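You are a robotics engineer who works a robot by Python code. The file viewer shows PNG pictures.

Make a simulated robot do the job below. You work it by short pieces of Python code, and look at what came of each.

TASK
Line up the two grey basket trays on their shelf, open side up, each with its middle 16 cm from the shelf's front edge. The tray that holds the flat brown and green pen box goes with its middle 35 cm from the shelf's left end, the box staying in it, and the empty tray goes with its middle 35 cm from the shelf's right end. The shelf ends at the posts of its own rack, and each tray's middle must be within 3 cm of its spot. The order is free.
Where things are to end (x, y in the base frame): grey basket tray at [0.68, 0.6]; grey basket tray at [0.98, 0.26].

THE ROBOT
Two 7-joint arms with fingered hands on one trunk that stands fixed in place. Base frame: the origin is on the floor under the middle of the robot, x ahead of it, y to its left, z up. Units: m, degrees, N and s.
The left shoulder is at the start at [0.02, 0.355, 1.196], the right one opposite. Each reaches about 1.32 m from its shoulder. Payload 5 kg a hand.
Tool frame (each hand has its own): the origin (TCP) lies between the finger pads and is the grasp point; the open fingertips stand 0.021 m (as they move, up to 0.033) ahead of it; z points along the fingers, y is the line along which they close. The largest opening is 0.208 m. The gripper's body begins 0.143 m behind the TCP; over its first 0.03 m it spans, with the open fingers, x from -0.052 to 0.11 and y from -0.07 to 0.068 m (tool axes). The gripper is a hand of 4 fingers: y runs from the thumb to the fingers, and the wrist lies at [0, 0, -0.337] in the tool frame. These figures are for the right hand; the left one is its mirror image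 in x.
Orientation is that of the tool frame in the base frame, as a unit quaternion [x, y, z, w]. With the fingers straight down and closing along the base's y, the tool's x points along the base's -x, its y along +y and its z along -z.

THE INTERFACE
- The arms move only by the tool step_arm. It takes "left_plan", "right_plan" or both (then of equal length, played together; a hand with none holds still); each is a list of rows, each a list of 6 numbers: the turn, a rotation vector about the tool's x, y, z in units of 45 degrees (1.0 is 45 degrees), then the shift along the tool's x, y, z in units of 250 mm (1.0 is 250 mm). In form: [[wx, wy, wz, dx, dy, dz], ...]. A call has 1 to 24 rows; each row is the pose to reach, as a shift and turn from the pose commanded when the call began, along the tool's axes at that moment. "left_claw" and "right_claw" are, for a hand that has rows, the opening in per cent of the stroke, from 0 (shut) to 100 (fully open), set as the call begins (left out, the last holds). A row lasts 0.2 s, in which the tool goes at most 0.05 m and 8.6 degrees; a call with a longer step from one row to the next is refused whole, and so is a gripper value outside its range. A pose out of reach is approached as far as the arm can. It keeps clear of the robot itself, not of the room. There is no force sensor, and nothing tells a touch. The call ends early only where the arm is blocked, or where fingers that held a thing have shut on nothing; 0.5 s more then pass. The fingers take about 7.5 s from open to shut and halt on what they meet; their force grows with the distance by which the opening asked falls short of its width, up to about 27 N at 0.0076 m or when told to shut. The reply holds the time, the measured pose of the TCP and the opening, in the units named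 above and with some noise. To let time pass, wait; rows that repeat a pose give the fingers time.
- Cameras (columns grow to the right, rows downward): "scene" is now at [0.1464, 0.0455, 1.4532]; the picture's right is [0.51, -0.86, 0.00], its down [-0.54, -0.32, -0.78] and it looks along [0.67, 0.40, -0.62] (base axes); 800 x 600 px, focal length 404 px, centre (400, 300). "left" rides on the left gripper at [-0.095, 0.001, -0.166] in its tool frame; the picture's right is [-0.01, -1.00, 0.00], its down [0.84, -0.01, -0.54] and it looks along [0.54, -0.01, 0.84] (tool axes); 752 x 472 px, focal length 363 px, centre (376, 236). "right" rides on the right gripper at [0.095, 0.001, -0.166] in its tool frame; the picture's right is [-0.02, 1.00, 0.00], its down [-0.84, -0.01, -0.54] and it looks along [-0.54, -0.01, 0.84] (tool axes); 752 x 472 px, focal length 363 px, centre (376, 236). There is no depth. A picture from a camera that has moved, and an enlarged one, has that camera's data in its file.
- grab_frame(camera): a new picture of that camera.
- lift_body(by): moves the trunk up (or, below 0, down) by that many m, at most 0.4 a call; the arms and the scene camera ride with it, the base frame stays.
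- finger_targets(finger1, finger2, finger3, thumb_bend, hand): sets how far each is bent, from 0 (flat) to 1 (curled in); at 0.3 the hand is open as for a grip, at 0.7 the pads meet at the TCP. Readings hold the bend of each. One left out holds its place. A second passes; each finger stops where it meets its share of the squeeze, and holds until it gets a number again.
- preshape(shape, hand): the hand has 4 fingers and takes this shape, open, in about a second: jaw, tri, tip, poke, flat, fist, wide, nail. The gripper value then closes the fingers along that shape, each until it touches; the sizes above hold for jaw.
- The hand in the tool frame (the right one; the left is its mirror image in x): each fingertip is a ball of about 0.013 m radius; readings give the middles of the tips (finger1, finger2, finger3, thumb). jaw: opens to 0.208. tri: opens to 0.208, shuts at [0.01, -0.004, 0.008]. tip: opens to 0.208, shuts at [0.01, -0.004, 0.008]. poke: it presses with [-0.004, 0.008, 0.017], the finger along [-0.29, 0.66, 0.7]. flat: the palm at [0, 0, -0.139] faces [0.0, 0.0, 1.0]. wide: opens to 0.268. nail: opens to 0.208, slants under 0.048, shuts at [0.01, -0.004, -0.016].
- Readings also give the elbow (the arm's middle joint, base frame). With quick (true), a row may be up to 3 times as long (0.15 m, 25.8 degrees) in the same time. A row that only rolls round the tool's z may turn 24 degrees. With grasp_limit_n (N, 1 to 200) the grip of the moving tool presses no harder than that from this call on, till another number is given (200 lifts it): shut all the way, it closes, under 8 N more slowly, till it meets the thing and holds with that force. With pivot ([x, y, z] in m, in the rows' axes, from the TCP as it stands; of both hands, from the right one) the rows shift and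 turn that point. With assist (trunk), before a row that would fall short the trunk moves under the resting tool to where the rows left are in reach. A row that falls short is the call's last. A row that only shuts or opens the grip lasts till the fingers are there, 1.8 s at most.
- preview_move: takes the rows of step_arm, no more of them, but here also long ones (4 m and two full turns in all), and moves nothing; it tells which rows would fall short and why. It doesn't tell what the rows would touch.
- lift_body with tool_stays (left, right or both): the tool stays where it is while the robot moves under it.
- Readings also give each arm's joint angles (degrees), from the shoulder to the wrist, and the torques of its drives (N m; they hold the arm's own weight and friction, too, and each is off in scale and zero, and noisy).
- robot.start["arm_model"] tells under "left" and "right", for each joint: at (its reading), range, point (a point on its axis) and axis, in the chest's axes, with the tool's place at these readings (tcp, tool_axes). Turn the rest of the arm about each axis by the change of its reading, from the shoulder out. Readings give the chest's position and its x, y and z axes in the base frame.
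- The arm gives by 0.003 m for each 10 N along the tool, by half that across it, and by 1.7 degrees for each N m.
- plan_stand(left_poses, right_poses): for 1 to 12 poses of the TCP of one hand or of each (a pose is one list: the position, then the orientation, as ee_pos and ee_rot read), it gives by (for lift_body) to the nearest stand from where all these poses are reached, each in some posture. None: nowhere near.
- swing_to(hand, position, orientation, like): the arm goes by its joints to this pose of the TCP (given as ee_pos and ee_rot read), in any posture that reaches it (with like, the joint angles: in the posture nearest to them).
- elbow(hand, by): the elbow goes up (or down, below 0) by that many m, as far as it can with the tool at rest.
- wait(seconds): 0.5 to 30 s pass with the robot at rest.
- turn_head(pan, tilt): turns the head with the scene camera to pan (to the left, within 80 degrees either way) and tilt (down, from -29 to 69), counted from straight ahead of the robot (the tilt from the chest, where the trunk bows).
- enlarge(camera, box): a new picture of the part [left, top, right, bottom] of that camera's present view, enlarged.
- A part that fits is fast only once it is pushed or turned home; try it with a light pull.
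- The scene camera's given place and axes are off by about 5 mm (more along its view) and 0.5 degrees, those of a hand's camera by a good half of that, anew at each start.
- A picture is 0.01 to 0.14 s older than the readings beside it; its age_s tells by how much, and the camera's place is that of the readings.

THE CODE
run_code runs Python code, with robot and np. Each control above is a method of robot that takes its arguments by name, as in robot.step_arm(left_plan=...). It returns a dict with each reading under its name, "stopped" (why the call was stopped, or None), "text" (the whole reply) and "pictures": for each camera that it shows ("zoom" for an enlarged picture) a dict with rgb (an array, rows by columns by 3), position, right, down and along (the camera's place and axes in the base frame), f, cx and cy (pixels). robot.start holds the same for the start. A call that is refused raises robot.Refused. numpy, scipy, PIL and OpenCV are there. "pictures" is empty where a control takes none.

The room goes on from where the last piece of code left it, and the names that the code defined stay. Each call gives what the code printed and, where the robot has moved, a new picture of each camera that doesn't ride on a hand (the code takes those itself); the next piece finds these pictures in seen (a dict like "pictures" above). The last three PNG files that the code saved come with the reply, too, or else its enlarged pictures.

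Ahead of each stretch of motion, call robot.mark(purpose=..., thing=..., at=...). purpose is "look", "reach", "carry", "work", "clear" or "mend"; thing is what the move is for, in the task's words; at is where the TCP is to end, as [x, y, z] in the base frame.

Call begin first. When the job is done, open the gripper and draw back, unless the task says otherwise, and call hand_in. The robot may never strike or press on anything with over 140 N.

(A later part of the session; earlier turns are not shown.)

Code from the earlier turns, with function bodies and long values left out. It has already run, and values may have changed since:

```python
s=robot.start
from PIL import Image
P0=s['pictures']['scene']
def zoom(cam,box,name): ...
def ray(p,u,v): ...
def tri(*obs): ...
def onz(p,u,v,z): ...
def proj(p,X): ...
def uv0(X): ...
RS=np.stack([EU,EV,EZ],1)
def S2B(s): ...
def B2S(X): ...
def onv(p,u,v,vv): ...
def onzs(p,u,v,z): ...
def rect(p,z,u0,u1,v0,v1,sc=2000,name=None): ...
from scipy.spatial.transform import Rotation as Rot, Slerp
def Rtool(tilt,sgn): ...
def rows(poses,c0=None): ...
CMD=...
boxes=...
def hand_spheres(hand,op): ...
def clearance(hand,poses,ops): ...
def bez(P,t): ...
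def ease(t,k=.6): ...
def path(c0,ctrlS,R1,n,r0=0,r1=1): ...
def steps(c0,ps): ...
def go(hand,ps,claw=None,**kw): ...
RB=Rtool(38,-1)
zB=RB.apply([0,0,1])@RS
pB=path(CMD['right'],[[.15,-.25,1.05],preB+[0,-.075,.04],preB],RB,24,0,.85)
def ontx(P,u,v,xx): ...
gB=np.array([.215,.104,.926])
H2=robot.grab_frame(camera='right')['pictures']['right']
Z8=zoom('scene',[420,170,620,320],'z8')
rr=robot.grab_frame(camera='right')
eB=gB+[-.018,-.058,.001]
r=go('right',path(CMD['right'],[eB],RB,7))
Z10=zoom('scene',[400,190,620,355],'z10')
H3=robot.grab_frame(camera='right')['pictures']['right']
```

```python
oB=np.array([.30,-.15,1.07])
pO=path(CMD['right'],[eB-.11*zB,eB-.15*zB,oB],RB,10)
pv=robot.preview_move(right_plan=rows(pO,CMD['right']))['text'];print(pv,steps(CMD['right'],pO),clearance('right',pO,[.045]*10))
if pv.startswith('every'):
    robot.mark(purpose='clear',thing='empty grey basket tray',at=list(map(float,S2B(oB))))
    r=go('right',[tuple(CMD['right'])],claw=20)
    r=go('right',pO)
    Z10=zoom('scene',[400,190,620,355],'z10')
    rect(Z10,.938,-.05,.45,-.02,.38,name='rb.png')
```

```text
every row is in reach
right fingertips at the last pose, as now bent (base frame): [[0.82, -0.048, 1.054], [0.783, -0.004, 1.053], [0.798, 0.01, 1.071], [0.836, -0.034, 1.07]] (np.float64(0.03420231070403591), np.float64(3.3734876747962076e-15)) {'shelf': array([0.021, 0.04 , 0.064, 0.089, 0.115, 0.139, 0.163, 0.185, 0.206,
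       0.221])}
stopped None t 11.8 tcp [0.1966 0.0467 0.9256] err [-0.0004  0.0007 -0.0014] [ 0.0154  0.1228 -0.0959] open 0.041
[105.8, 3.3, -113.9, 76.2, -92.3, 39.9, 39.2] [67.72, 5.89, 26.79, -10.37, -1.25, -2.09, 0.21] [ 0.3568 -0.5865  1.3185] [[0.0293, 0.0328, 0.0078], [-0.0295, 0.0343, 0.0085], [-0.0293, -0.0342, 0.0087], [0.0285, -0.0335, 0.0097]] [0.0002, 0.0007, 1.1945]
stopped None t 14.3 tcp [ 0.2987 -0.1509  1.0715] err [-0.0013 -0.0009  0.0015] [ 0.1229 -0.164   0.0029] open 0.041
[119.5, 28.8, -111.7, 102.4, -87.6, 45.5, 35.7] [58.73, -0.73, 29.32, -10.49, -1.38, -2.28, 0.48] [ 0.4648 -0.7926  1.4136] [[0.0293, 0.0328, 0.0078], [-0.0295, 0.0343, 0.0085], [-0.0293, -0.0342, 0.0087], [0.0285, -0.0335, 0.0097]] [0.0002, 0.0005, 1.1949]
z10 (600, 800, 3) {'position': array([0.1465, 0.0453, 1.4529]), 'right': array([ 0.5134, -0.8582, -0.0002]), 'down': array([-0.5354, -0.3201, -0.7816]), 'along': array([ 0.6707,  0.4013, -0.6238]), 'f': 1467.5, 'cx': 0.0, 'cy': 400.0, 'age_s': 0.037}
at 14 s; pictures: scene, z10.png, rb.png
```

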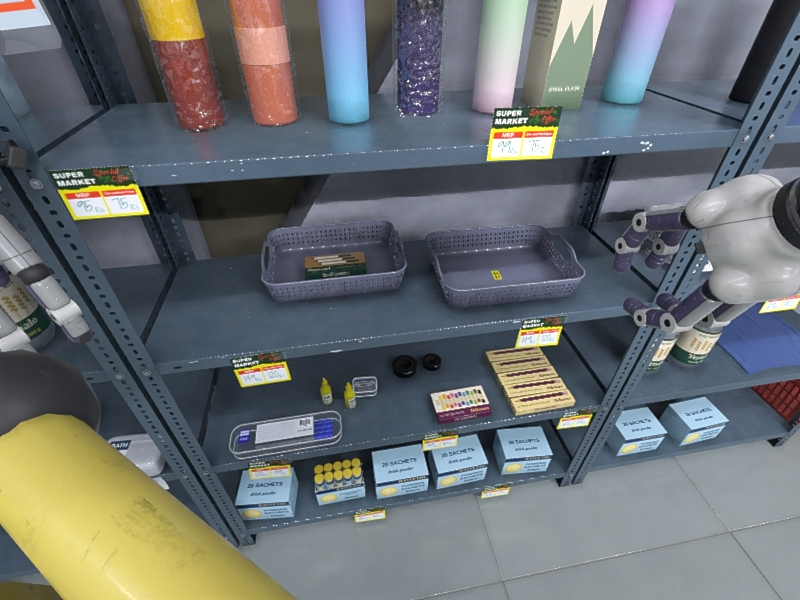

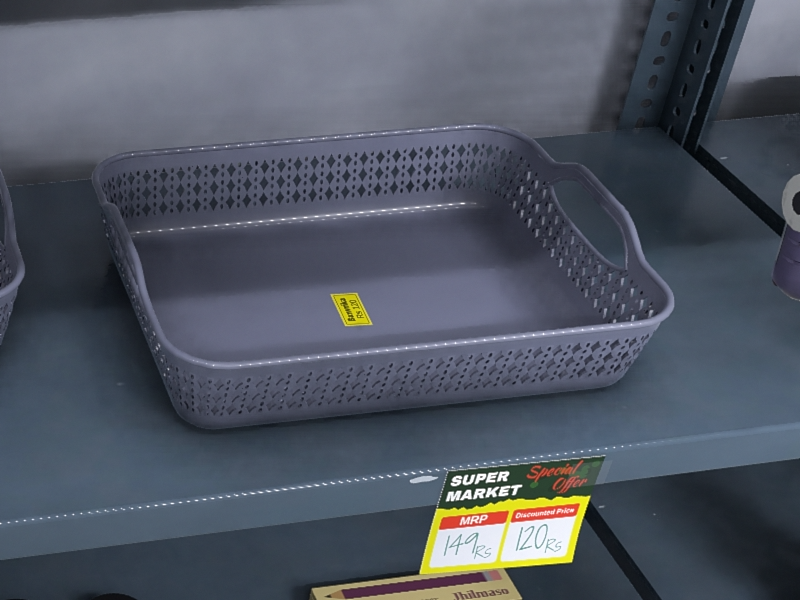

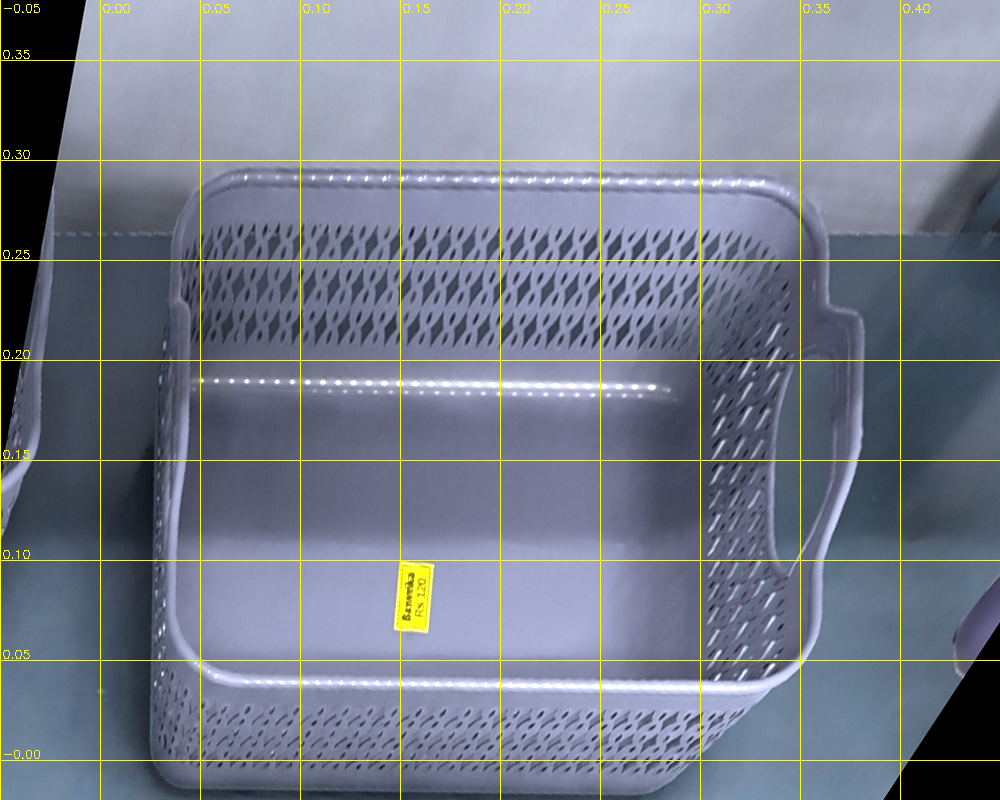

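```python
from scipy.optimize import least_squares
AM=s['arm_model']
def fk(hand,q,chest=np.array([0,0,1.1955])):
    m=AM[hand];R=np.eye(3);t=np.zeros(3);pts=[]
    for i in range(7):
        pt=np.array(m['point'][i]);a=np.array(m['axis'][i]);a/=np.linalg.norm(a)
        pts.append(R@pt+t+chest)
        Ri=Rot.from_rotvec(a*np.radians(q[i]-m['at'][i])).as_matrix()
        t=t+R@(pt-Ri@pt);R=R@Ri
    return R@np.array(m['tcp'])+t+chest,Rot.from_matrix(R@np.array(m['tool_axes']).T),np.array(pts)
x=fk('right',r['right_joint angles']);print(x[0],r['right_ee_pos'],x[1].as_quat(),r['right_ee_rot'],x[2][3],r['right_elbow'])
def jac(hand,q,**k):
    p,R,_=fk(hand,q,**k);J=np.zeros((6,7))
    for i in range(7):
        qq=np.array(q,float);qq[i]+=.01;p2,R2,_=fk(hand,qq,**k);J[:3,i]=(p2-p)/.01;J[3:,i]=(R2*R.inv()).as_rotvec()/.01
    return p,R,J
def ik(hand,q,P,RR,**k):
    q=np.array(q,float)
    for it in range(60):
        p,R,J=jac(hand,q,**k);e=np.r_[P-p,(RR*R.inv()).as_rotvec()]
        if np.linalg.norm(e)<1e-4:break
        d=np.linalg.pinv(J)@e;q+=d*min(1,4/abs(d).max())
    return q
def selfmotion(hand,q,P,RR,**k):
    rg=np.array(AM[hand]['range']);out=[]
    for sg in(-1,1):
        qq=q.copy();last=None;L=[]
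        for i in range(22):
            n=np.linalg.svd(jac(hand,qq,**k)[2])[2][-1]
            if last is None:n*=sg*np.sign(n[2])
            else:n*=np.sign(n@last)
            last=n;qq=ik(hand,qq+n*16,P,RR,**k);L.append(qq.copy())
        out=L[::-1]+[q] if sg<0 else out+L
    for qq in out:
        if ((qq>rg[:,0]-8)&(qq<rg[:,1]+8)).all():print(np.round(qq),B2S(fk(hand,qq,**k)[2][3]),((qq>rg[:,0])&(qq<rg[:,1])).all())
RA=Rtool(42,1);zA=RA.apply([0,0,1])@RS
gA=np.array([-.1935,.135,.927]);eA=gA+[-.053,-.09,0];preA=gA-.065*zA
def wpath(c0,ctrlW,R1,n,r0,r1):
    w0=c0[0]+c0[1].apply([0,0,-.337])
    return [(w+R.apply([0,0,.337]),R) for w,R in path([w0,c0[1]],ctrlW,R1,n,r0,r1)]
pA=wpath(CMD['left'],[[-.63,-.22,1.45],[-.33,-.17,1.55],[-.2,-.2,1.33],preA-.337*zA],RA,24,.05,.95)
q=np.array(r['left_joint angles'])
print('start');selfmotion('left',q,*CMD['left'])
print('path')
for P,R in pA+[(S2B(gA),RA)]:
    q=ik('left',q,P,R);print(np.round(q),B2S(fk('left',q)[2][3]),B2S(P))
print('grasp');selfmotion('left',q,S2B(gA),RA)
print('end');selfmotion('left',ik('left',q,S2B(eA),RA),S2B(eA),RA)
p=np.array(s['right_ee_pos']);R=Rot.from_quat(s['right_ee_rot'])
print(ontx(P0,500.5,415,.044),ontx(P0,533,379,.045))
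```

```text
[ 0.805  -0.0213  1.0715] [0.8045, -0.0211, 1.0715] [ 0.8604 -0.3902  0.1356 -0.2984] [0.861, -0.391, 0.134, -0.298] [ 0.4299 -0.5706  1.4116] [0.4301, -0.5681, 1.4136]
start
[ 95. 115. -59. 129. -68. 118. -70.] [-0.9805 -0.3193  1.1989] False
[ 83. 118. -52. 129. -66. 112. -73.] [-0.9878 -0.3482  1.244 ] True
[ 72. 123. -47. 129. -64. 104. -77.] [-0.9878 -0.3807  1.2992] True
[ 62. 129. -43. 129. -61.  96. -81.] [-0.9765 -0.414   1.3632] True
[ 52. 136. -42. 129. -58.  88. -86.] [-0.9511 -0.4457  1.4317] True
[ 44. 143. -42. 129. -53.  79. -92.] [-0.9112 -0.4713  1.4988] True
[ 36. 150. -43. 129. -47.  71. -99.] [-0.8594 -0.4888  1.5593] False
path
[ 62. 130. -43. 130. -61.  96. -81.] [-0.9775 -0.4214  1.3637] [-0.6389 -0.0994  1.0973]
[ 63. 130. -42. 131. -60.  96. -81.] [-0.9785 -0.4272  1.3634] [-0.6369 -0.107   1.0998]
[ 63. 131. -41. 133. -60.  96. -81.] [-0.9789 -0.4301  1.3632] [-0.6325 -0.1127  1.1034]
[ 63. 130. -39. 134. -61.  97. -80.] [-0.9785 -0.4282  1.3637] [-0.6244 -0.1168  1.1081]
[ 62. 129. -37. 135. -61.  97. -80.] [-0.9767 -0.42    1.3653] [-0.6118 -0.1186  1.1138]
[ 61. 128. -33. 137. -61.  97. -78.] [-0.9729 -0.4039  1.3682] [-0.5943 -0.1177  1.1199]
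[ 58. 125. -28. 138. -62.  97. -76.] [-0.9659 -0.3795  1.3725] [-0.5719 -0.1142  1.1258]
[ 53. 122. -22. 138. -63.  97. -74.] [-0.9546 -0.347   1.3778] [-0.5449 -0.1079  1.131 ]
[ 47. 119. -14. 139. -64.  97. -71.] [-0.9375 -0.3087  1.3842] [-0.5143 -0.0992  1.1344]
[ 37. 116.  -5. 139. -66.  97. -68.] [-0.9143 -0.2727  1.3973] [-0.4808 -0.0883  1.1356]
[ 25. 117.   5. 139. -69.  93. -67.] [-0.8856 -0.2501  1.4259] [-0.4457 -0.0759  1.1338]
[ 16. 121.  11. 139. -71.  88. -67.] [-0.8518 -0.2365  1.4622] [-0.4101 -0.0622  1.1289]
[  7. 125.  16. 139. -74.  84. -66.] [-0.8143 -0.2243  1.4948] [-0.3753 -0.0477  1.1206]
[  0. 128.  19. 138. -77.  80. -64.] [-0.775  -0.2116  1.5206] [-0.3423 -0.0328  1.1093]
[ -6. 132.  22. 137. -81.  76. -63.] [-0.7359 -0.1987  1.5392] [-0.3118 -0.0177  1.0955]
[-11. 135.  23. 137. -85.  73. -61.] [-0.6987 -0.1858  1.5511] [-0.2847 -0.0026  1.0799]
[-15. 137.  24. 136. -89.  71. -60.] [-0.6646 -0.1733  1.5574] [-0.2612  0.0122  1.0632]
[-19. 139.  24. 135. -94.  69. -58.] [-0.6345 -0.1616  1.5592] [-0.2416  0.0267  1.0465]
[-23. 141.  24. 134. -98.  67. -57.] [-0.6091 -0.1508  1.5576] [-0.2257  0.0408  1.0305]
[ -25.  142.   24.  134. -102.   66.  -56.] [-0.5887 -0.1412  1.5538] [-0.2134  0.0541  1.0159]
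[ -28.  143.   24.  133. -105.   66.  -55.] [-0.5731 -0.1327  1.5488] [-0.2043  0.0666  1.0033]
[ -30.  144.   23.  132. -108.   65.  -55.] [-0.5619 -0.1257  1.5436] [-0.198   0.0777  0.9927]
[ -31.  144.   23.  132. -111.   65.  -54.] [-0.5546 -0.1198  1.5386] [-0.1943  0.0865  0.9838]
[ -32.  144.   22.  131. -112.   64.  -54.] [-0.5506 -0.115   1.5338] [-0.1935  0.0915  0.9753]
[ -38.  143.   20.  127. -118.   62.  -53.] [-0.5367 -0.087   1.5014] [-0.1935  0.135   0.927 ]
grasp
[ -35.  152.   13.  127. -116.   53.  -47.] [-0.4845 -0.1247  1.5475] False
[ -38.  143.   20.  127. -118.   62.  -53.] [-0.5367 -0.087   1.5014] True
[ -43.  135.   29.  127. -119.   70.  -58.] [-0.5789 -0.0573  1.4479] True
[ -49.  129.   38.  127. -122.   77.  -62.] [-0.6098 -0.0362  1.393 ] True
[ -57.  124.   48.  127. -124.   83.  -66.] [-0.6308 -0.0225  1.3412] True
[ -66.  120.   59.  127. -126.   88.  -70.] [-0.6443 -0.0144  1.2946] True
end
[ -30.  151.   13.  140. -121.   59.  -38.] [-0.5151 -0.1405  1.5636] False
[ -34.  141.   19.  140. -121.   68.  -44.] [-0.5681 -0.1005  1.5136] True
[ -38.  133.   26.  140. -122.   76.  -50.] [-0.6109 -0.0691  1.456 ] True
[ -45.  126.   35.  140. -123.   83.  -54.] [-0.642  -0.0472  1.3977] True
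[ -53.  121.   45.  140. -125.   89.  -58.] [-0.6627 -0.0335  1.3444] True
[ -62.  117.   56.  140. -126.   94.  -62.] [-0.6757 -0.0256  1.2979] True
[ -72.  115.   67.  140. -128.   99.  -65.] [-0.6836 -0.0216  1.2572] False
[ 0.044   0.1113 -0.023 ] [ 0.045   0.0936 -0.075 ]
at 14 s; pictures: none, as the robot has not moved
```

```python
nW=RS@np.array([0,np.cos(np.radians(12)),np.sin(np.radians(12))])
def Rlean(tilt,lean,sgn=-1): return Rot.from_rotvec(nW*np.radians(lean))*Rtool(tilt,sgn)
def pose7(q,R): return [*map(float,S2B(q)),*map(float,R.as_quat())]
for tilt in(42,50):
  for lean in(0,8,14,20,26):
    R=Rlean(tilt,lean);z=R.apply([0,0,1])@RS
    qs=[gA-.065*z,gA,eA,eA-.07*z]
    t=robot.preview_move(right_plan=rows([(S2B([.05,-.06,1.03]),R)]+[(S2B(q),R) for q in qs],CMD['right']))['text'].split('\n')[0]
    print(tilt,lean,'wrist',gA-.337*z,eA-.337*z,t)
    print('   ',robot.plan_stand(right_poses=[pose7(q,R) for q in qs])['text'][:200])
```

```text
42 0 wrist [-0.1935 -0.0905  1.1774] [-0.2465 -0.1805  1.1774] right hand would fall short: row 2, 3, 4, 5 (row 2: the arm would meet the robot's body; short by 0.073 m and 0.0 degrees; no clear posture reaches the last pose from here; it does with the tool turned by [20.0, -23.0, 0.0] degrees about the base axes; with assist the robot looks for a place from which the rows are in reach)
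    by: None
42 8 wrist [-0.1529 -0.0899  1.1747] [-0.2059 -0.1799  1.1747] right hand would fall short: row 2, 3, 4, 5 (row 2: the arm would meet the robot's body; short by 0.038 m and 0.0 degrees; no clear posture reaches the last pose from here; it does with the tool turned by [10.0, -11.0, -2.0] degrees about the base axes; with assist the robot looks for a place from which the rows are in reach)
    by: None
42 14 wrist [-0.1229 -0.0887  1.169 ] [-0.1759 -0.1787  1.169 ] right hand would fall short: row 2, 3, 4, 5 (row 2: the arm would meet the robot's body; short by 0.012 m and 0.0 degrees; another posture of the arm reaches the last pose; with assist the robot looks for a place from which the rows are in reach)
    by: None
42 20 wrist [-0.0937 -0.0868  1.1602] [-0.1467 -0.1768  1.1602] right hand would fall short: row 3, 4 (row 3: the arm would meet the robot's body; short by 0.05 m and 0.0 degrees; another posture of the arm reaches the last pose; with assist the robot looks for a place from which the rows are in reach)
    by: None
42 26 wrist [-0.0656 -0.0844  1.1485] [-0.1186 -0.1744  1.1485] right hand would fall short: row 3, 4 (row 3: the arm would meet the robot's body; short by 0.043 m and 0.0 degrees; another posture of the arm reaches the last pose; with assist the robot looks for a place from which the rows are in reach)
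    by: None
50 0 wrist [-0.1935 -0.1232  1.1436] [-0.2465 -0.2132  1.1436] right hand would fall short: row 2, 3, 4, 5 (row 2: the arm would meet the robot's body; short by 0.048 m and 0.0 degrees; no clear posture reaches the last pose from here; it does with the tool turned by [10.0, -11.0, 0.0] degrees about the base axes; with assist the robot looks for a place from which the rows are in reach)
    by: None
50 8 wrist [-0.1565 -0.1226  1.1411] [-0.2095 -0.2126  1.1411] right hand would fall short: row 2, 3, 4, 5 (row 2: the arm would meet the robot's body; short by 0.012 m and 0.0 degrees; no clear posture reaches the last pose from here; it does with the tool turned by [10.0, -11.0, -2.0] degrees about the base axes; with assist the robot looks for a place from which the rows are in reach)
    by: None
50 14 wrist [-0.1293 -0.1215  1.1359] [-0.1823 -0.2115  1.1359] right hand would fall short: row 3, 4 (row 3: the arm would meet the robot's body; short by 0.049 m and 0.0 degrees; another posture of the arm reaches the last pose; with assist the robot looks for a place from which the rows are in reach)
    by: None
50 20 wrist [-0.1027 -0.1198  1.128 ] [-0.1557 -0.2098  1.128 ] right hand would fall short: row 3 (row 3: the arm would meet the robot's body; short by 0.009 m and 0.0 degrees; another posture of the arm reaches the last pose; with assist the robot looks for a place from which the rows are in reach)
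    by: None
50 26 wrist [-0.0771 -0.1176  1.1173] [-0.1301 -0.2076  1.1173] every row is in reach
    by: -0.1
at 14 s; pictures: scene
```

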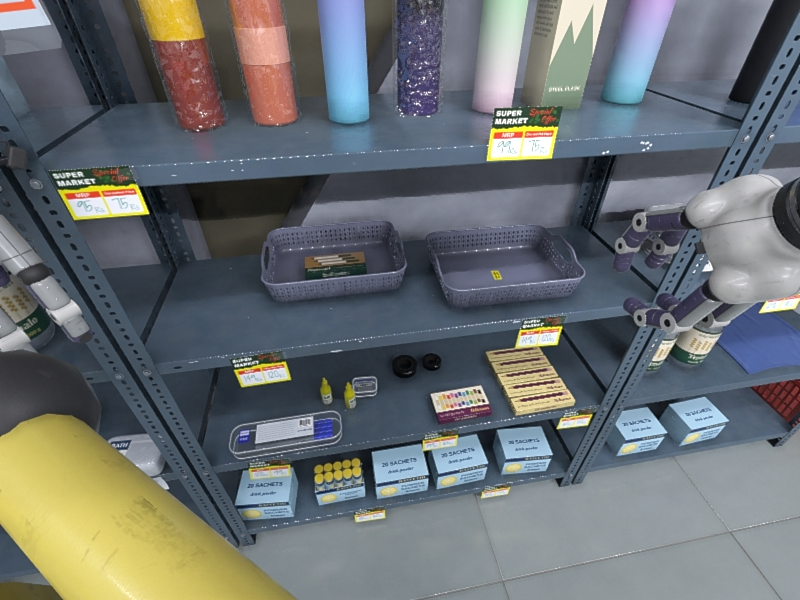

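```python
q=np.array(s['right_joint angles'])
for P,R in pB:q=ik('right',q,P,R)
print('pinv prediction',np.round(q,1),B2S(fk('right',q)[2][3]),'actual 106.6 3.3 -109.8 71.3 -86.9 44.2 31.4 / .355 -.588 1.327')
def hand_spheres(hand,op):
    m=1 if hand=='right' else -1
    L=[];f=(op-.045)/(.208-.045)
    for x in(-.029,.029):
        for sy in(-1,1):
            ch=np.array([[x,sy*(op/2+.013),.012,.013],[x,sy*(.061+.052*f),-.024,.018],[x,sy*(.078+.018*f),-.075,.02],[x,sy*.05,-.14,.02]])
            for a,b in zip(ch,ch[1:]):
                for t in np.linspace(0,1,4):L.append(a+(b-a)*t)
            L.append([x*.85,sy*.038,-.165,.032])
    L+=[[0,0,-.19,.052],[0,0,-.24,.04],[0,0,-.27,.04],[0,0,-.337,.058],[m*.095,0,-.166,.015]]
    return np.array(L)
for dz in(.15,.2,.25,.3):
    mid=np.array([-.1935,-.22,1.245+dz])
    p1=wpath(CMD['left'],[[-.635,-.21,1.44],[-.4,-.2,1.52],mid],RA,20,.1,1)
    q=np.array(r['left_joint angles']);Q=[];E=[]
    for P,R in p1:
        q=ik('left',q,P,R);Q.append(q);E.append(B2S(fk('left',q)[2][3]))
    print(dz,'mid',np.round(q),E[-1],'max',np.round(np.max(Q,0)),'tcp',B2S(p1[-1][0]))
    ch=np.array([0,0,1.1955-dz])
    for nm,g in(('pre',preA),('grasp',gA),('end',eA),('out',eA-.08*zA),('out2',np.array([-.23,-.09,1.09]))):
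        q=ik('left',q,S2B(g),RA,chest=ch);print('   ',nm,np.round(q),B2S(fk('left',q,ch)[2][3]))
```

```text
pinv prediction [ 107.     3.1 -110.4   71.2  -86.3   43.6   31.3] [ 0.3531 -0.5861  1.3323] actual 106.6 3.3 -109.8 71.3 -86.9 44.2 31.4 / .355 -.588 1.327
0.15 mid [-14. 146.  31. 133. -88.  71. -66.] [-0.6159 -0.2122  1.6054] max [ 63. 146.  31. 140. -60.  98. -66.] tcp [-0.1935  0.0055  1.1446]
    pre [-18. 142.  26. 127. -95.  68. -71.] [-0.6181 -0.1762  1.4275]
    grasp [ -24.  141.   23.  124. -101.   65.  -70.] [-0.6033 -0.1462  1.4049]
    end [ -15.  139.   22.  138. -100.   69.  -64.] [-0.654  -0.1775  1.4156]
    out [ -9. 141.  27. 139. -90.  72. -66.] [-0.6714 -0.2212  1.4419]
    out2 [ -1. 145.  38. 136. -72.  78. -72.] [-0.6808 -0.2904  1.4778]
0.2 mid [-10. 146.  32. 130. -83.  73. -72.] [-0.6338 -0.234   1.6143] max [ 63. 146.  32. 140. -60.  98. -72.] tcp [-0.1935  0.0055  1.1946]
    pre [-15. 143.  27. 124. -89.  70. -77.] [-0.6321 -0.196   1.3887]
    grasp [-20. 142.  24. 122. -95.  66. -75.] [-0.6183 -0.1661  1.3687]
    end [-11. 139.  23. 135. -94.  70. -70.] [-0.674  -0.2014  1.3763]
    out [ -5. 141.  28. 136. -84.  74. -73.] [-0.6898 -0.2438  1.3985]
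    out2 [  2. 146.  38. 131. -68.  81. -78.] [-0.6931 -0.3095  1.4311]
0.25 mid [ -7. 146.  33. 126. -78.  75. -78.] [-0.647  -0.2531  1.6213] max [ 63. 146.  33. 139. -60.  98. -75.] tcp [-0.1935  0.0055  1.2446]
    pre [-12. 143.  28. 121. -85.  72. -82.] [-0.6422 -0.2138  1.3482]
    grasp [-16. 142.  25. 120. -91.  68. -81.] [-0.63   -0.1844  1.3303]
    end [ -7. 139.  25. 132. -89.  72. -76.] [-0.6896 -0.2224  1.3344]
    out [ -1. 141.  30. 132. -79.  76. -78.] [-0.7028 -0.2631  1.3536]
    out2 [  4. 147.  39. 126. -65.  83. -83.] [-0.6997 -0.3259  1.3848]
0.3 mid [ -5. 146.  34. 122. -74.  77. -83.] [-0.6554 -0.27    1.6275] max [ 63. 146.  34. 139. -60.  98. -75.] tcp [-0.1935  0.0055  1.2946]
    pre [-10. 144.  30. 117. -81.  74. -88.] [-0.6485 -0.2298  1.3067]
    grasp [-14. 143.  27. 116. -86.  70. -86.] [-0.6382 -0.201   1.2903]
    end [ -4. 140.  26. 129. -84.  74. -81.] [-0.7006 -0.2406  1.2912]
    out [  1. 142.  31. 128. -75.  79. -84.] [-0.7107 -0.2798  1.3088]
    out2 [  6. 148.  40. 121. -62.  86. -88.] [-0.7012 -0.3403  1.3394]
at 14 s; pictures: none, as the robot has not moved
```

```python
def armclear(hand,q,ch):
    pts=B2S(fk(hand,q,ch)[2]);X=np.array([pts[3]+(pts[5]-pts[3])*t for t in np.linspace(0,.85,6)]);rad=np.linspace(.085,.055,6)
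    return min((np.linalg.norm(np.maximum(0,np.maximum(np.array(lo)-X,X-np.array(hi))),axis=1)-rad).min() for lo,hi in boxes.values())
Rm=Rtool(24,1)
p1=wpath(CMD['left'],[[-.645,-.235,1.44],[-.45,-.22,1.535],[-.27,-.23,1.53]],Rm,18,.1,1)
q=np.array(r['left_joint angles']);ch=np.array([0,0,1.1955])
for P,R in p1:
    q=ik('left',q,P,R);print(np.round(q),B2S(fk('left',q)[2][3]),B2S(P),round(armclear('left',q,ch),3))
print(steps(CMD['left'],p1),clearance('left',[tuple(CMD['left'])]+p1,np.linspace(.208,.1,19)))
print(robot.preview_move(left_plan=rows(p1,CMD['left']))['text'])
dz=.22;ch=ch-[0,0,dz]
print('sink',clearance('left',[(p1[-1][0]-[0,0,d],Rm) for d in np.linspace(0,dz,8)],[.1]*8),clearance('right',[(CMD['right'][0]-[0,0,d],RB) for d in np.linspace(0,dz,8)],[.045]*8))
c1=[p1[-1][0]-[0,0,dz],Rm]
p2=path(c1,[[-.2,0.0,1.02],preA-.03*zA,preA],RA,10,0,.85)
for P,R in p2+[(S2B(gA),RA),(S2B(eA),RA)]:
    q=ik('left',q,P,R,chest=ch);print(np.round(q),B2S(fk('left',q,ch)[2][3]),B2S(P),round(armclear('left',q,ch),3))
print(steps(c1,p2),clearance('left',p2+[(S2B(gA),RA)],[.045]*11))
```

```text
[ 62. 130. -43. 130. -61.  96. -81.] [-0.9781 -0.4242  1.3633] [-0.6403 -0.1012  1.0966] 0.094
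[ 63. 131. -43. 132. -60.  96. -81.] [-0.9796 -0.4351  1.3631] [-0.6391 -0.1152  1.0983] 0.108
[ 64. 132. -42. 134. -59.  97. -81.] [-0.9812 -0.4442  1.3615] [-0.637  -0.1271  1.1012] 0.123
[ 65. 132. -41. 135. -59.  97. -82.] [-0.9823 -0.4495  1.3598] [-0.6319 -0.1377  1.1059] 0.137
[ 65. 132. -38. 137. -58.  98. -82.] [-0.9826 -0.4488  1.359 ] [-0.6229 -0.1462  1.1124] 0.149
[ 65. 131. -35. 138. -58.  98. -82.] [-0.9813 -0.4403  1.3599] [-0.6093 -0.1519  1.1208] 0.16
[ 63. 129. -31. 139. -57.  98. -82.] [-0.9778 -0.4229  1.3635] [-0.5906 -0.1545  1.1309] 0.168
[ 60. 127. -25. 140. -56.  99. -81.] [-0.9707 -0.3965  1.3702] [-0.5671 -0.154   1.1424] 0.173
[ 55. 123. -17. 140. -56.  99. -80.] [-0.9584 -0.3631  1.3805] [-0.5392 -0.1507  1.1547] 0.175
[ 47. 121.  -8. 140. -56.  99. -79.] [-0.9399 -0.3292  1.3973] [-0.5076 -0.1451  1.1672] 0.174
[ 38. 121.   2. 139. -56.  97. -79.] [-0.916  -0.3057  1.4255] [-0.4735 -0.1378  1.1792] 0.175
[ 29. 123.  10. 138. -56.  93. -80.] [-0.8881 -0.2946  1.4618] [-0.438  -0.1297  1.1903] 0.178
[ 21. 126.  16. 136. -56.  90. -82.] [-0.8579 -0.2886  1.4971] [-0.4025 -0.1213  1.1999] 0.177
[ 16. 130.  21. 135. -57.  87. -84.] [-0.8275 -0.2841  1.5271] [-0.3684 -0.1134  1.2078] 0.176
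[ 11. 132.  24. 133. -57.  84. -85.] [-0.7987 -0.2801  1.5508] [-0.337  -0.1063  1.2138] 0.176
[  7. 135.  27. 132. -58.  82. -86.] [-0.773  -0.2766  1.5687] [-0.3094 -0.1004  1.218 ] 0.176
[  5. 137.  29. 131. -58.  80. -87.] [-0.7519 -0.2738  1.5817] [-0.2867 -0.096   1.2207] 0.176
[  3. 138.  30. 130. -59.  79. -88.] [-0.7362 -0.2717  1.5904] [-0.27   -0.0929  1.2221] 0.177
(np.float64(0.03804694476410486), np.float64(4.332209591476521)) {'postL': array([-0.001,  0.011,  0.021,  0.027,  0.029,  0.031,  0.035,  0.038,
        0.038,  0.036,  0.042,  0.051,  0.065,  0.094,  0.128,  0.161,
        0.191,  0.216,  0.234]), 'upper': array([0.006, 0.017, 0.029, 0.038, 0.045, 0.048, 0.051, 0.052, 0.05 ,
       0.045, 0.038, 0.032, 0.027, 0.023, 0.02 , 0.017, 0.016, 0.016,
       0.016]), 'tagL': array([0.015, 0.021, 0.032, 0.045, 0.059, 0.076, 0.089, 0.072, 0.05 ,
       0.035, 0.031, 0.026, 0.024, 0.029, 0.039, 0.066, 0.094, 0.119,
       0.137])}
every row is in reach
left fingertips at the last pose, as now bent (base frame): [[0.577, 0.496, 1.262], [0.539, 0.54, 1.262], [0.377, 0.399, 1.167], [0.416, 0.356, 1.167]]
sink {'upper': array([0.016, 0.013, 0.014, 0.023, 0.032, 0.051, 0.076, 0.101])} {}
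[  1. 140.  30. 128. -60.  78. -88.] [-0.7234 -0.2689  1.3761] [-0.2587 -0.0773  1.0048] 0.176
[ -1. 141.  30. 127. -63.  77. -88.] [-0.7062 -0.2647  1.3828] [-0.2438 -0.0546  1.0074] 0.169
[ -3. 143.  29. 125. -66.  75. -87.] [-0.6878 -0.2596  1.3888] [-0.2286 -0.0278  1.0086] 0.159
[ -5. 144.  29. 124. -69.  73. -87.] [-0.6704 -0.2541  1.3931] [-0.2154  0.0001  1.0074] 0.144
[ -7. 145.  28. 123. -73.  71. -86.] [-0.6556 -0.2487  1.3957] [-0.2055  0.0266  1.0038] 0.13
[ -8. 146.  26. 122. -77.  69. -84.] [-0.6436 -0.2439  1.3971] [-0.1991  0.0494  0.9981] 0.118
[ -9. 146.  25. 123. -80.  68. -82.] [-0.6345 -0.2398  1.3976] [-0.1956  0.0673  0.9914] 0.109
[-10. 147.  24. 123. -83.  67. -80.] [-0.6281 -0.2364  1.3976] [-0.1941  0.0799  0.9847] 0.103
[-11. 147.  24. 123. -85.  66. -80.] [-0.6248 -0.2327  1.3963] [-0.1936  0.0876  0.9791] 0.097
[-11. 147.  24. 123. -85.  66. -80.] [-0.6235 -0.2299  1.3949] [-0.1935  0.0915  0.9753] 0.094
[-16. 146.  20. 121. -91.  62. -77.] [-0.6074 -0.1977  1.3774] [-0.1935  0.135   0.927 ] 0.053
[ -7. 144.  20. 134. -90.  65. -72.] [-0.6651 -0.2404  1.3871] [-0.2465  0.045   0.927 ] 0.135
(np.float64(0.03094299467032628), np.float64(2.7375534296763804)) {'upper': array([0.092, 0.076, 0.059, 0.046, 0.039, 0.04 , 0.047, 0.053, 0.056,
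       0.056, 0.042]), 'shelf': array([0.129, 0.121, 0.107, 0.095, 0.088, 0.081, 0.073, 0.066, 0.06 ,
       0.057, 0.008])}
at 14 s; pictures: scene
```

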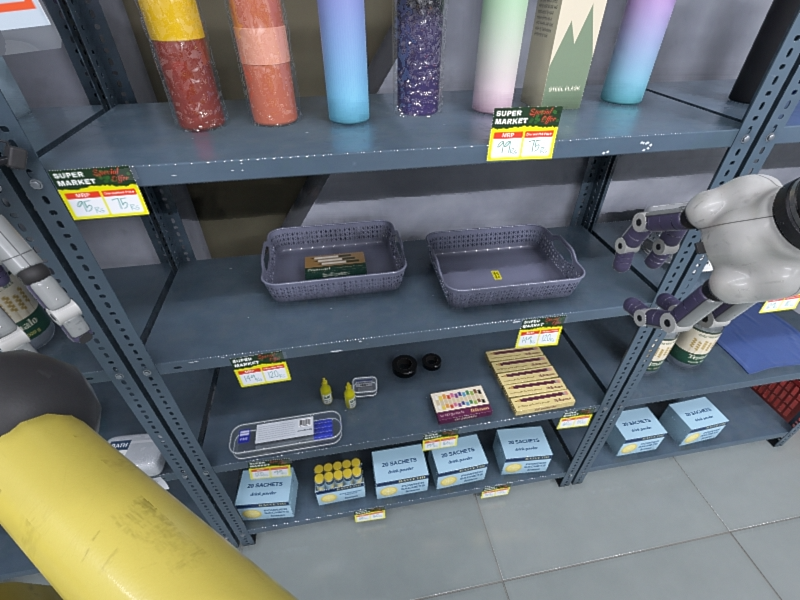

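```python
Rm=Rtool(16,1)
p1=wpath(CMD['left'],[[-.645,-.24,1.44],[-.45,-.22,1.535],[-.29,-.225,1.545]],Rm,18,.1,1)
cl=clearance('left',p1,np.linspace(.2,.1,18));print(steps(CMD['left'],p1),cl)
pv=robot.preview_move(left_plan=rows(p1,CMD['left']))['text'];print(pv)
if pv.startswith('every') and min(v[3:].min() for v in cl.values())>.028:
    robot.mark(purpose='reach',thing='grey basket tray with the pen box',at=list(map(float,S2B(gA))))
    r=go('left',p1,claw=21)
    if r['stopped'] is None:
        r2=robot.lift_body(by=-.22);print(r2['text'])
        print(B2S(r2['left_ee_pos']),B2S(r2['left_elbow']),B2S(r2['right_ee_pos']))
        H4=robot.grab_frame(camera='left')['pictures']['left'];Image.fromarray(H4['rgb']).save('h4.png')
```

```text
(np.float64(0.0353464137818452), np.float64(4.104808250832613)) {'postL': array([0.011, 0.022, 0.028, 0.033, 0.038, 0.046, 0.052, 0.055, 0.055,
       0.061, 0.074, 0.083, 0.104, 0.131, 0.158, 0.184, 0.205, 0.22 ]), 'upper': array([0.018, 0.029, 0.04 , 0.05 , 0.056, 0.06 , 0.064, 0.065, 0.064,
       0.06 , 0.056, 0.053, 0.05 , 0.048, 0.046, 0.046, 0.046, 0.047]), 'tagL': array([0.022, 0.033, 0.046, 0.063, 0.08 , 0.093, 0.078, 0.062, 0.053,
       0.052, 0.05 , 0.048, 0.057, 0.058, 0.072, 0.092, 0.111, 0.126])}
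every row is in reach
left fingertips at the last pose, as now bent (base frame): [[0.537, 0.488, 1.245], [0.499, 0.532, 1.245], [0.33, 0.384, 1.181], [0.368, 0.341, 1.181]]
stopped None t 18.6 tcp [-0.2911 -0.1328  1.2194] err [-0.0011 -0.0007 -0.0017] [0.0377 0.1756 0.0591] open 0.0435
[2.9, 133.3, 32.3, 129.2, -52.1, 84.5, -88.9] [18.65, 24.48, 17.17, -19.14, -1.48, -0.29, -0.02] [-0.7615 -0.2503  1.5651] [[-0.0297, 0.0332, 0.0085], [0.0295, 0.0337, 0.0085], [0.0293, -0.0336, 0.0083], [-0.0293, -0.0343, 0.0084]] [-0.0004, 0.0, 1.1965]
time: 21.9
left_ee_pos: [0.432, 0.4348, 1.0019]
left_ee_rot: [0.41, 0.902, 0.125, 0.058]
left_opening: 0.0435
left_shape: jaw
left_bend: [0.62, 0.62, 0.62, 0.62]
left_fingertips: [[-0.0297, 0.0332, 0.0085], [0.0295, 0.0337, 0.0085], [0.0293, -0.0336, 0.0083], [-0.0293, -0.0343, 0.0084]]
left_joint angles: [4.8, 130.7, 35.4, 130.1, -52.5, 87.2, -86.9]
left_joint torques: [17.05, 24.83, 16.95, -18.68, -1.47, -0.26, 0.0]
left_elbow: [0.0477, 0.7268, 1.3258]
right_ee_pos: [0.8061, -0.0213, 0.8508]
right_ee_rot: [0.861, -0.391, 0.134, -0.297]
right_opening: 0.0412
right_shape: jaw
right_bend: [0.62, 0.62, 0.62, 0.62]
right_fingertips: [[0.0293, 0.0328, 0.0078], [-0.0295, 0.0343, 0.0085], [-0.0293, -0.0342, 0.0087], [0.0285, -0.0335, 0.0097]]
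right_joint angles: [99.5, 31.6, -82.3, 103.8, -102.4, 67.4, 34.7]
right_joint torques: [60.19, -1.46, 29.64, -2.75, -1.69, -2.31, 0.31]
right_elbow: [0.4787, -0.5911, 1.0342]
trunk travel left (down, up): [-0.354, 0.267]
chest position: [0.0109, 0.0007, 0.976]
chest axes: [[0.9989, 0.0001, -0.0459], [-0.0001, 1.0, 0.0], [0.0459, 0.0, 0.9989]]
head pan, tilt: [30.9, 38.6]
[-0.2897 -0.1319  1.0019] [-0.7624 -0.2295  1.3258] [ 0.2999 -0.1498  0.8508]
at 22 s; pictures: scene, h4.png
```

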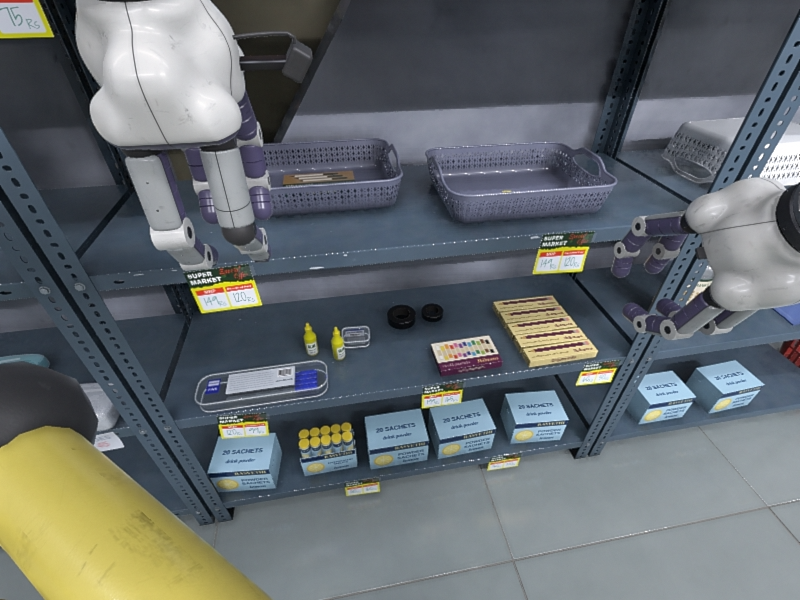

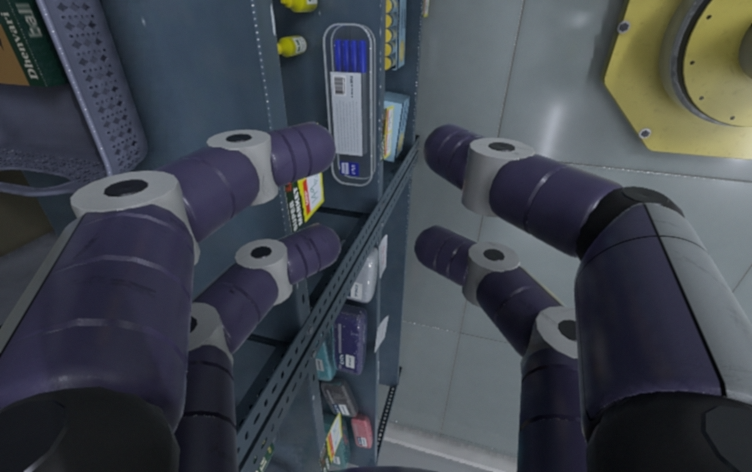

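```python
fk0=fk
CH=[np.array(r2['chest position']),np.array(r2['chest axes']).T]
def fk(hand,q,chest=None):
    p,R,pts=fk0(hand,q,np.zeros(3));return CH[1]@p+CH[0],Rot.from_matrix(CH[1])*R,pts@CH[1].T+CH[0]
q=np.array(r2['left_joint angles']);x=fk('left',q);print(x[0],x[2][3])
CMD['left']=[CMD['left'][0]-[0,0,.22],CMD['left'][1]];CMD['right']=[CMD['right'][0]-[0,0,.22],CMD['right'][1]]
print(CMD['left'][0],CMD['left'][1].as_quat())
gA=np.array([-.1935,.136,.928]);preA=gA-.06*zA
p2=path(CMD['left'],[[-.21,-.04,1.02],preA-.03*zA,preA],RA,12,0,.8)
ac=[]
for P,R in p2+[(S2B(gA),RA),(S2B(eA),RA)]:
    q=ik('left',q,P,R);ac.append(armclear('left',q,None));print(np.round(q),B2S(fk('left',q)[2][3]),B2S(P),round(ac[-1],3))
cl=clearance('left',p2,[.045]*12);print(steps(CMD['left'],p2),cl)
pv=robot.preview_move(left_plan=rows(p2+[(S2B(g),RA) for g in(gA,eA,eA-.08*zA)],CMD['left']))['text'];print(pv)
if pv.startswith('every') and min(v.min() for v in cl.values())>.035 and min(ac)>.04:
    r=go('left',p2)
    H4=robot.grab_frame(camera='left')['pictures']['left'];Image.fromarray(H4['rgb']).save('h4.png')
    print('rim',proj(H4,S2B([[-.13,.1315,.937],[-.19,.1315,.937],[-.3,.1315,.937]])))
    Z11=zoom('scene',[210,100,450,280],'z11')
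```

```text
[0.4306 0.4355 1.0016] [0.0479 0.7284 1.3245]
[0.4316 0.4349 1.0011] [0.4099 0.9015 0.1267 0.0576]
[  3. 132.  36. 129. -54.  86. -87.] [-0.7513 -0.2284  1.3336] [-0.2796 -0.1195  1.0034] 0.144
[  2. 134.  36. 128. -57.  85. -87.] [-0.7369 -0.2279  1.3431] [-0.2656 -0.1007  1.0058] 0.143
[  0. 136.  35. 127. -60.  83. -87.] [-0.7206 -0.2265  1.3524] [-0.2503 -0.0768  1.0074] 0.14
[ -2. 137.  35. 126. -64.  81. -86.] [-0.7039 -0.224   1.3602] [-0.2354 -0.0492  1.0076] 0.137
[ -3. 139.  34. 125. -68.  79. -85.] [-0.6882 -0.2205  1.366 ] [-0.2223 -0.02    1.0058] 0.132
[ -5. 140.  33. 125. -73.  77. -84.] [-0.6741 -0.2162  1.3698] [-0.2117  0.0089  1.0023] 0.126
[ -7. 141.  31. 125. -78.  75. -83.] [-0.662  -0.2116  1.372 ] [-0.204   0.0352  0.9973] 0.12
[ -8. 142.  30. 124. -82.  74. -81.] [-0.6523 -0.207   1.3728] [-0.1988  0.0574  0.9915] 0.109
[ -9. 142.  29. 125. -85.  73. -79.] [-0.645  -0.2027  1.3726] [-0.1957  0.0743  0.9855] 0.101
[-10. 142.  28. 124. -87.  72. -79.] [-0.6409 -0.1982  1.3709] [-0.1942  0.0858  0.9801] 0.094
[-10. 142.  28. 124. -88.  72. -79.] [-0.6392 -0.1944  1.3688] [-0.1936  0.0926  0.9756] 0.087
[-11. 142.  28. 124. -88.  71. -79.] [-0.6384 -0.1924  1.3675] [-0.1935  0.0959  0.9726] 0.084
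[-15. 141.  25. 123. -94.  68. -77.] [-0.6266 -0.1651  1.3499] [-0.1935  0.136   0.928 ] 0.047
[ -6. 138.  24. 135. -92.  72. -72.] [-0.6835 -0.201   1.3545] [-0.2465  0.045   0.927 ] 0.113
(np.float64(0.03211474174465671), np.float64(3.502495659722237)) {'upper': array([0.11 , 0.098, 0.084, 0.069, 0.055, 0.046, 0.043, 0.047, 0.054,
       0.056, 0.056, 0.055]), 'shelf': array([0.14 , 0.135, 0.13 , 0.119, 0.101, 0.088, 0.081, 0.074, 0.067,
       0.061, 0.057, 0.054])}
every row is in reach
left fingertips at the last pose, as now bent (base frame): [[0.596, 0.482, 1.002], [0.558, 0.525, 1.002], [0.52, 0.492, 0.957], [0.558, 0.448, 0.956]]
stopped None t 24.8 tcp [-0.1932  0.0954  0.9706] err [ 0.0003 -0.0005 -0.002 ] [-0.0212  0.0902  0.2548] open 0.0435
[-17.2, 134.0, 37.8, 124.0, -92.5, 81.1, -78.9] [34.75, 23.29, 22.42, -15.28, -3.46, 0.25, 0.04] [-0.6582 -0.1416  1.3124] [[-0.0297, 0.0332, 0.0085], [0.0295, 0.0337, 0.0085], [0.0293, -0.0336, 0.0083], [-0.0293, -0.0343, 0.0084]] [0.0111, 0.0007, 0.9756]
rim [[369.5157  72.007 ]
 [369.2563 175.2335]
 [368.9321 304.246 ]]
z11 (600, 800, 3) {'position': array([0.1667, 0.0455, 1.2298]), 'right': array([ 0.5134, -0.8582,  0.    ]), 'down': array([-0.5354, -0.3203, -0.7815]), 'along': array([ 0.6707,  0.4012, -0.6239]), 'f': 1345.2, 'cx': 633.3, 'cy': 666.7, 'age_s': 0.032}
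at 25 s; pictures: scene, h4.png, z11.png
```

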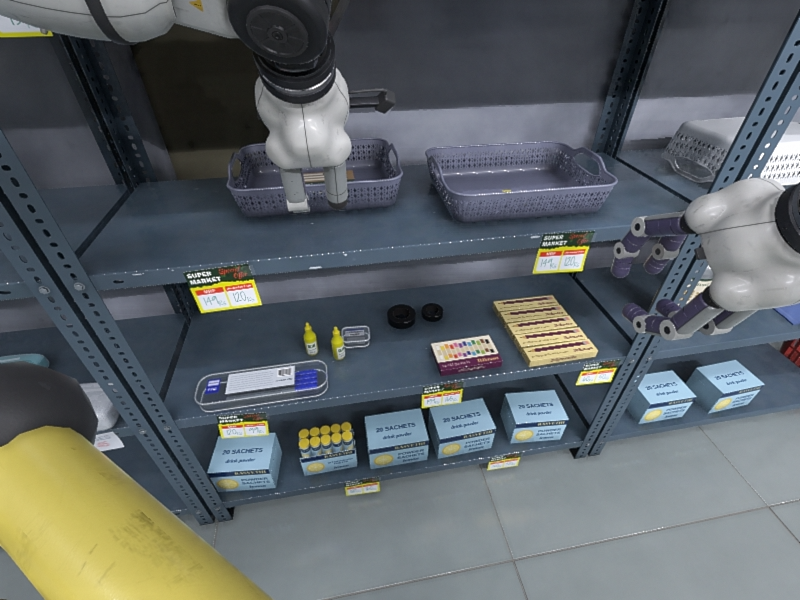

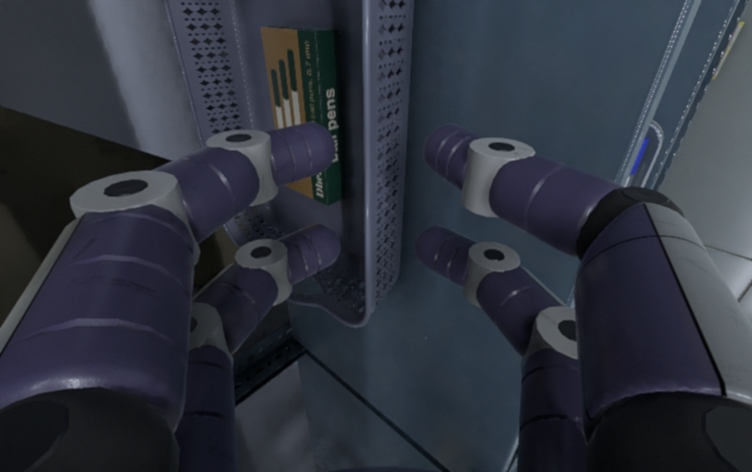

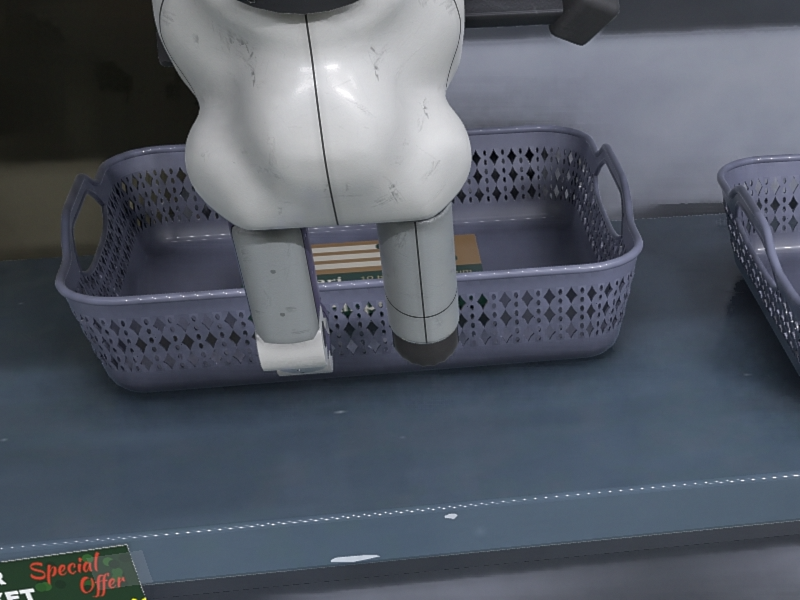

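```python
pts=fk0('right',[101.7,-1.6,-111.3,62.3,-86,41.9,27.3])[2]
a=pts[4]-pts[5];a/=np.linalg.norm(a)
for px in[(780,160),(798,303),(710,163),(700,281),(660,190)]:
    o,d=ray(P0,*px);n=np.cross(d,a);n/=np.linalg.norm(n)
    t=np.linalg.lstsq(np.stack([d,-a],1),pts[5]-o,rcond=None)[0]
    print(px,'radius',abs((pts[5]-o)@n),'from wrist',t[1])
q=ik('left',r['left_joint angles'],S2B(gA),RA)
print(np.round(q),B2S(fk('left',q)[2]))
selfmotion('left',q,S2B(gA),RA)
```

```text
(780, 160) radius 0.07254211812661891 from wrist 0.189330735606928
(798, 303) radius 0.06329998766389541 from wrist 0.255091974667938
(710, 163) radius 0.06440512985607222 from wrist 0.12407070894986771
(700, 281) radius 0.07037439312121056 from wrist 0.16459181116668908
(660, 190) radius 0.026709252777822032 from wrist 0.07471858473596593
[-21. 133.  35. 123. -98.  78. -78.] [[-0.4287 -0.543   0.9751]
 [-0.494  -0.486   0.9751]
 [-0.551  -0.3806  1.0701]
 [-0.6502 -0.1184  1.2938]
 [-0.4998 -0.0886  1.2709]
 [-0.1935 -0.0896  1.1786]
 [-0.1935 -0.0528  1.1377]]
[-12. 148.  18. 123. -90.  60. -77.] [-0.5981 -0.2077  1.3907] False
[-16. 140.  26. 123. -94.  69. -78.] [-0.6298 -0.1597  1.3441] True
[-21. 133.  35. 123. -98.  78. -78.] [-0.6502 -0.1184  1.2938] True
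[ -28.  127.   45.  123. -101.   85.  -80.] [-0.6607 -0.0851  1.2444] True
[ -37.  123.   56.  123. -104.   92.  -81.] [-0.664  -0.0592  1.1987] True
[ -46.  121.   67.  123. -107.   97.  -83.] [-0.6622 -0.0392  1.1571] True
[ -55.  119.   78.  123. -110.  102.  -85.] [-0.6569 -0.0235  1.1186] True
[ -65.  119.   90.  123. -113.  107.  -86.] [-0.6486 -0.0109  1.0819] True
at 25 s; pictures: none, as the robot has not moved
```

```python
def ikj2(q,P,R,j2):
    def f(x):
        p,RR,_=fk('left',x);return np.r_[(p-P)*100,(RR*R.inv()).as_rotvec()*30,(x[1]-j2)*.3]
    return least_squares(f,np.array(q,float)).x
def armclear(hand,q,ch=None):
    pts=B2S(fk(hand,q)[2]);a=pts[4]-pts[5];a/=np.linalg.norm(a)
    X=np.array([pts[5]+a*t for t in(0,.13,.17,.21,.26,.32,.39)]+[pts[3]]);rad=np.array([.058,.066,.071,.071,.068,.068,.068,.075])
    return min((np.linalg.norm(np.maximum(0,np.maximum(np.array(lo)-X,X-np.array(hi))),axis=1)-rad).min() for lo,hi in boxes.values())
print('now',armclear('left',r['left_joint angles']))
for tilt,lean in[(42,0),(46,0),(48,0),(46,-5),(48,-5),(50,-5)]:
    R=Rlean(tilt,lean,1)
    o=[]
    for j2 in(133,130,127):
        q=ikj2(r['left_joint angles'],S2B(gA),R,j2);o.append(round(armclear('left',q),3))
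    qp=ik('left',r['left_joint angles'],S2B(gA),R)
    qe=ik('left',qp,S2B(eA),R);qo=ik('left',qe,S2B(eA)-.06*R.apply([0,0,1]),R)
    print(tilt,lean,o,'pinv',np.round(qp),round(armclear('left',qp),3),'end',np.round(qe),np.round(qo),clearance('left',[(S2B(gA),R)],[.0435]))
```

```text
now 0.042748497134657226
42 0 [np.float64(0.016), np.float64(0.002), np.float64(-0.014)] pinv [-21. 133.  35. 123. -98.  78. -78.] 0.015 end [-13. 129.  35. 135. -95.  83. -73.] [ -9. 131.  39. 136. -88.  86. -73.] {'upper': array([0.041]), 'shelf': array([0.01])}
46 0 [np.float64(0.017), np.float64(0.002), np.float64(-0.014)] pinv [ -21.  134.   34.  125. -102.   78.  -74.] 0.021 end [-13. 130.  34. 138. -99.  84. -69.] [ -9. 132.  39. 139. -92.  86. -69.] {'shelf': array([0.009])}
48 0 [np.float64(0.017), np.float64(0.001), np.float64(-0.014)] pinv [ -21.  134.   34.  126. -105.   78.  -72.] 0.023 end [ -14.  131.   34.  139. -101.   84.  -67.] [-10. 133.  39. 140. -93.  86. -67.] {'shelf': array([0.008])}
46 -5 [np.float64(0.032), np.float64(0.019), np.float64(0.004)] pinv [ -20.  130.   34.  127. -105.   76.  -73.] 0.018 end [ -12.  126.   34.  140. -102.   82.  -68.] [ -7. 128.  38. 141. -94.  85. -68.] {'shelf': array([0.006])}
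48 -5 [np.float64(0.033), np.float64(0.018), np.float64(0.004)] pinv [ -20.  130.   33.  128. -107.   76.  -71.] 0.02 end [ -12.  127.   33.  141. -104.   83.  -66.] [ -7. 129.  38. 142. -96.  85. -66.] {'shelf': array([0.006])}
50 -5 [np.float64(0.032), np.float64(0.017), np.float64(0.003)] pinv [ -20.  131.   33.  129. -110.   77.  -68.] 0.021 end [ -12.  127.   33.  142. -106.   83.  -64.] [ -8. 130.  38. 144. -98.  86. -63.] {'shelf': array([0.004])}
at 25 s; pictures: none, as the robot has not moved
```

```python
gA=np.array([-.232,.136,.929])
robot.mark(purpose='reach',thing='grey basket tray with the pen box',at=list(map(float,S2B(gA))))
r=robot.elbow(hand='left',by=.075)
print(r['stopped'],r['left_joint angles'],B2S(r['left_elbow']),B2S(r['left_ee_pos']),armclear('left',r['left_joint angles']))
qp=ik('left',r['left_joint angles'],S2B(gA),RA);print(np.round(qp),armclear('left',qp),armclear('left',ikj2(qp,S2B(gA),RA,130)))
if armclear('left',qp)>.04:
    r=go('left',path(CMD['left'],[gA-.03*zA,gA],RA,5))
    print(armclear('left',r['left_joint angles']))
    H4=robot.grab_frame(camera='left')['pictures']['left'];Image.fromarray(H4['rgb']).save('h4.png')
    Z11=zoom('scene',[190,100,450,295],'z11')
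```

```text
None [-8.3, 145.4, 23.8, 124.0, -86.1, 67.0, -79.1] [-0.6255 -0.2178  1.3891] [-0.1941  0.0965  0.9704] 0.0717224505648689
[ -9. 141.  18. 125. -93.  64. -79.] 0.04076385136333197 0.02002078658556687
stopped None t 27.4 tcp [-0.2319  0.1366  0.9267] err [ 0.0001  0.0006 -0.0023] [ 0.1666 -0.0787  0.1391] open 0.0435
[-13.7, 131.9, 27.1, 125.4, -97.4, 74.5, -80.1] [34.2, 28.24, 23.59, -14.17, -3.38, 0.24, 0.03] [-0.6825 -0.1432  1.3058] [[-0.0297, 0.0332, 0.0085], [0.0295, 0.0337, 0.0085], [0.0293, -0.0336, 0.0083], [-0.0293, -0.0343, 0.0084]] [0.0115, -0.0002, 0.9761]
0.025358196480186015
z11 (600, 800, 3) {'position': array([0.167 , 0.0455, 1.2295]), 'right': array([ 0.5134, -0.8582,  0.    ]), 'down': array([-0.5355, -0.3203, -0.7814]), 'along': array([ 0.6706,  0.4012, -0.624 ]), 'f': 1241.7, 'cx': 646.2, 'cy': 615.4, 'age_s': 0.022}
at 27 s; pictures: scene, h4.png, z11.png
```

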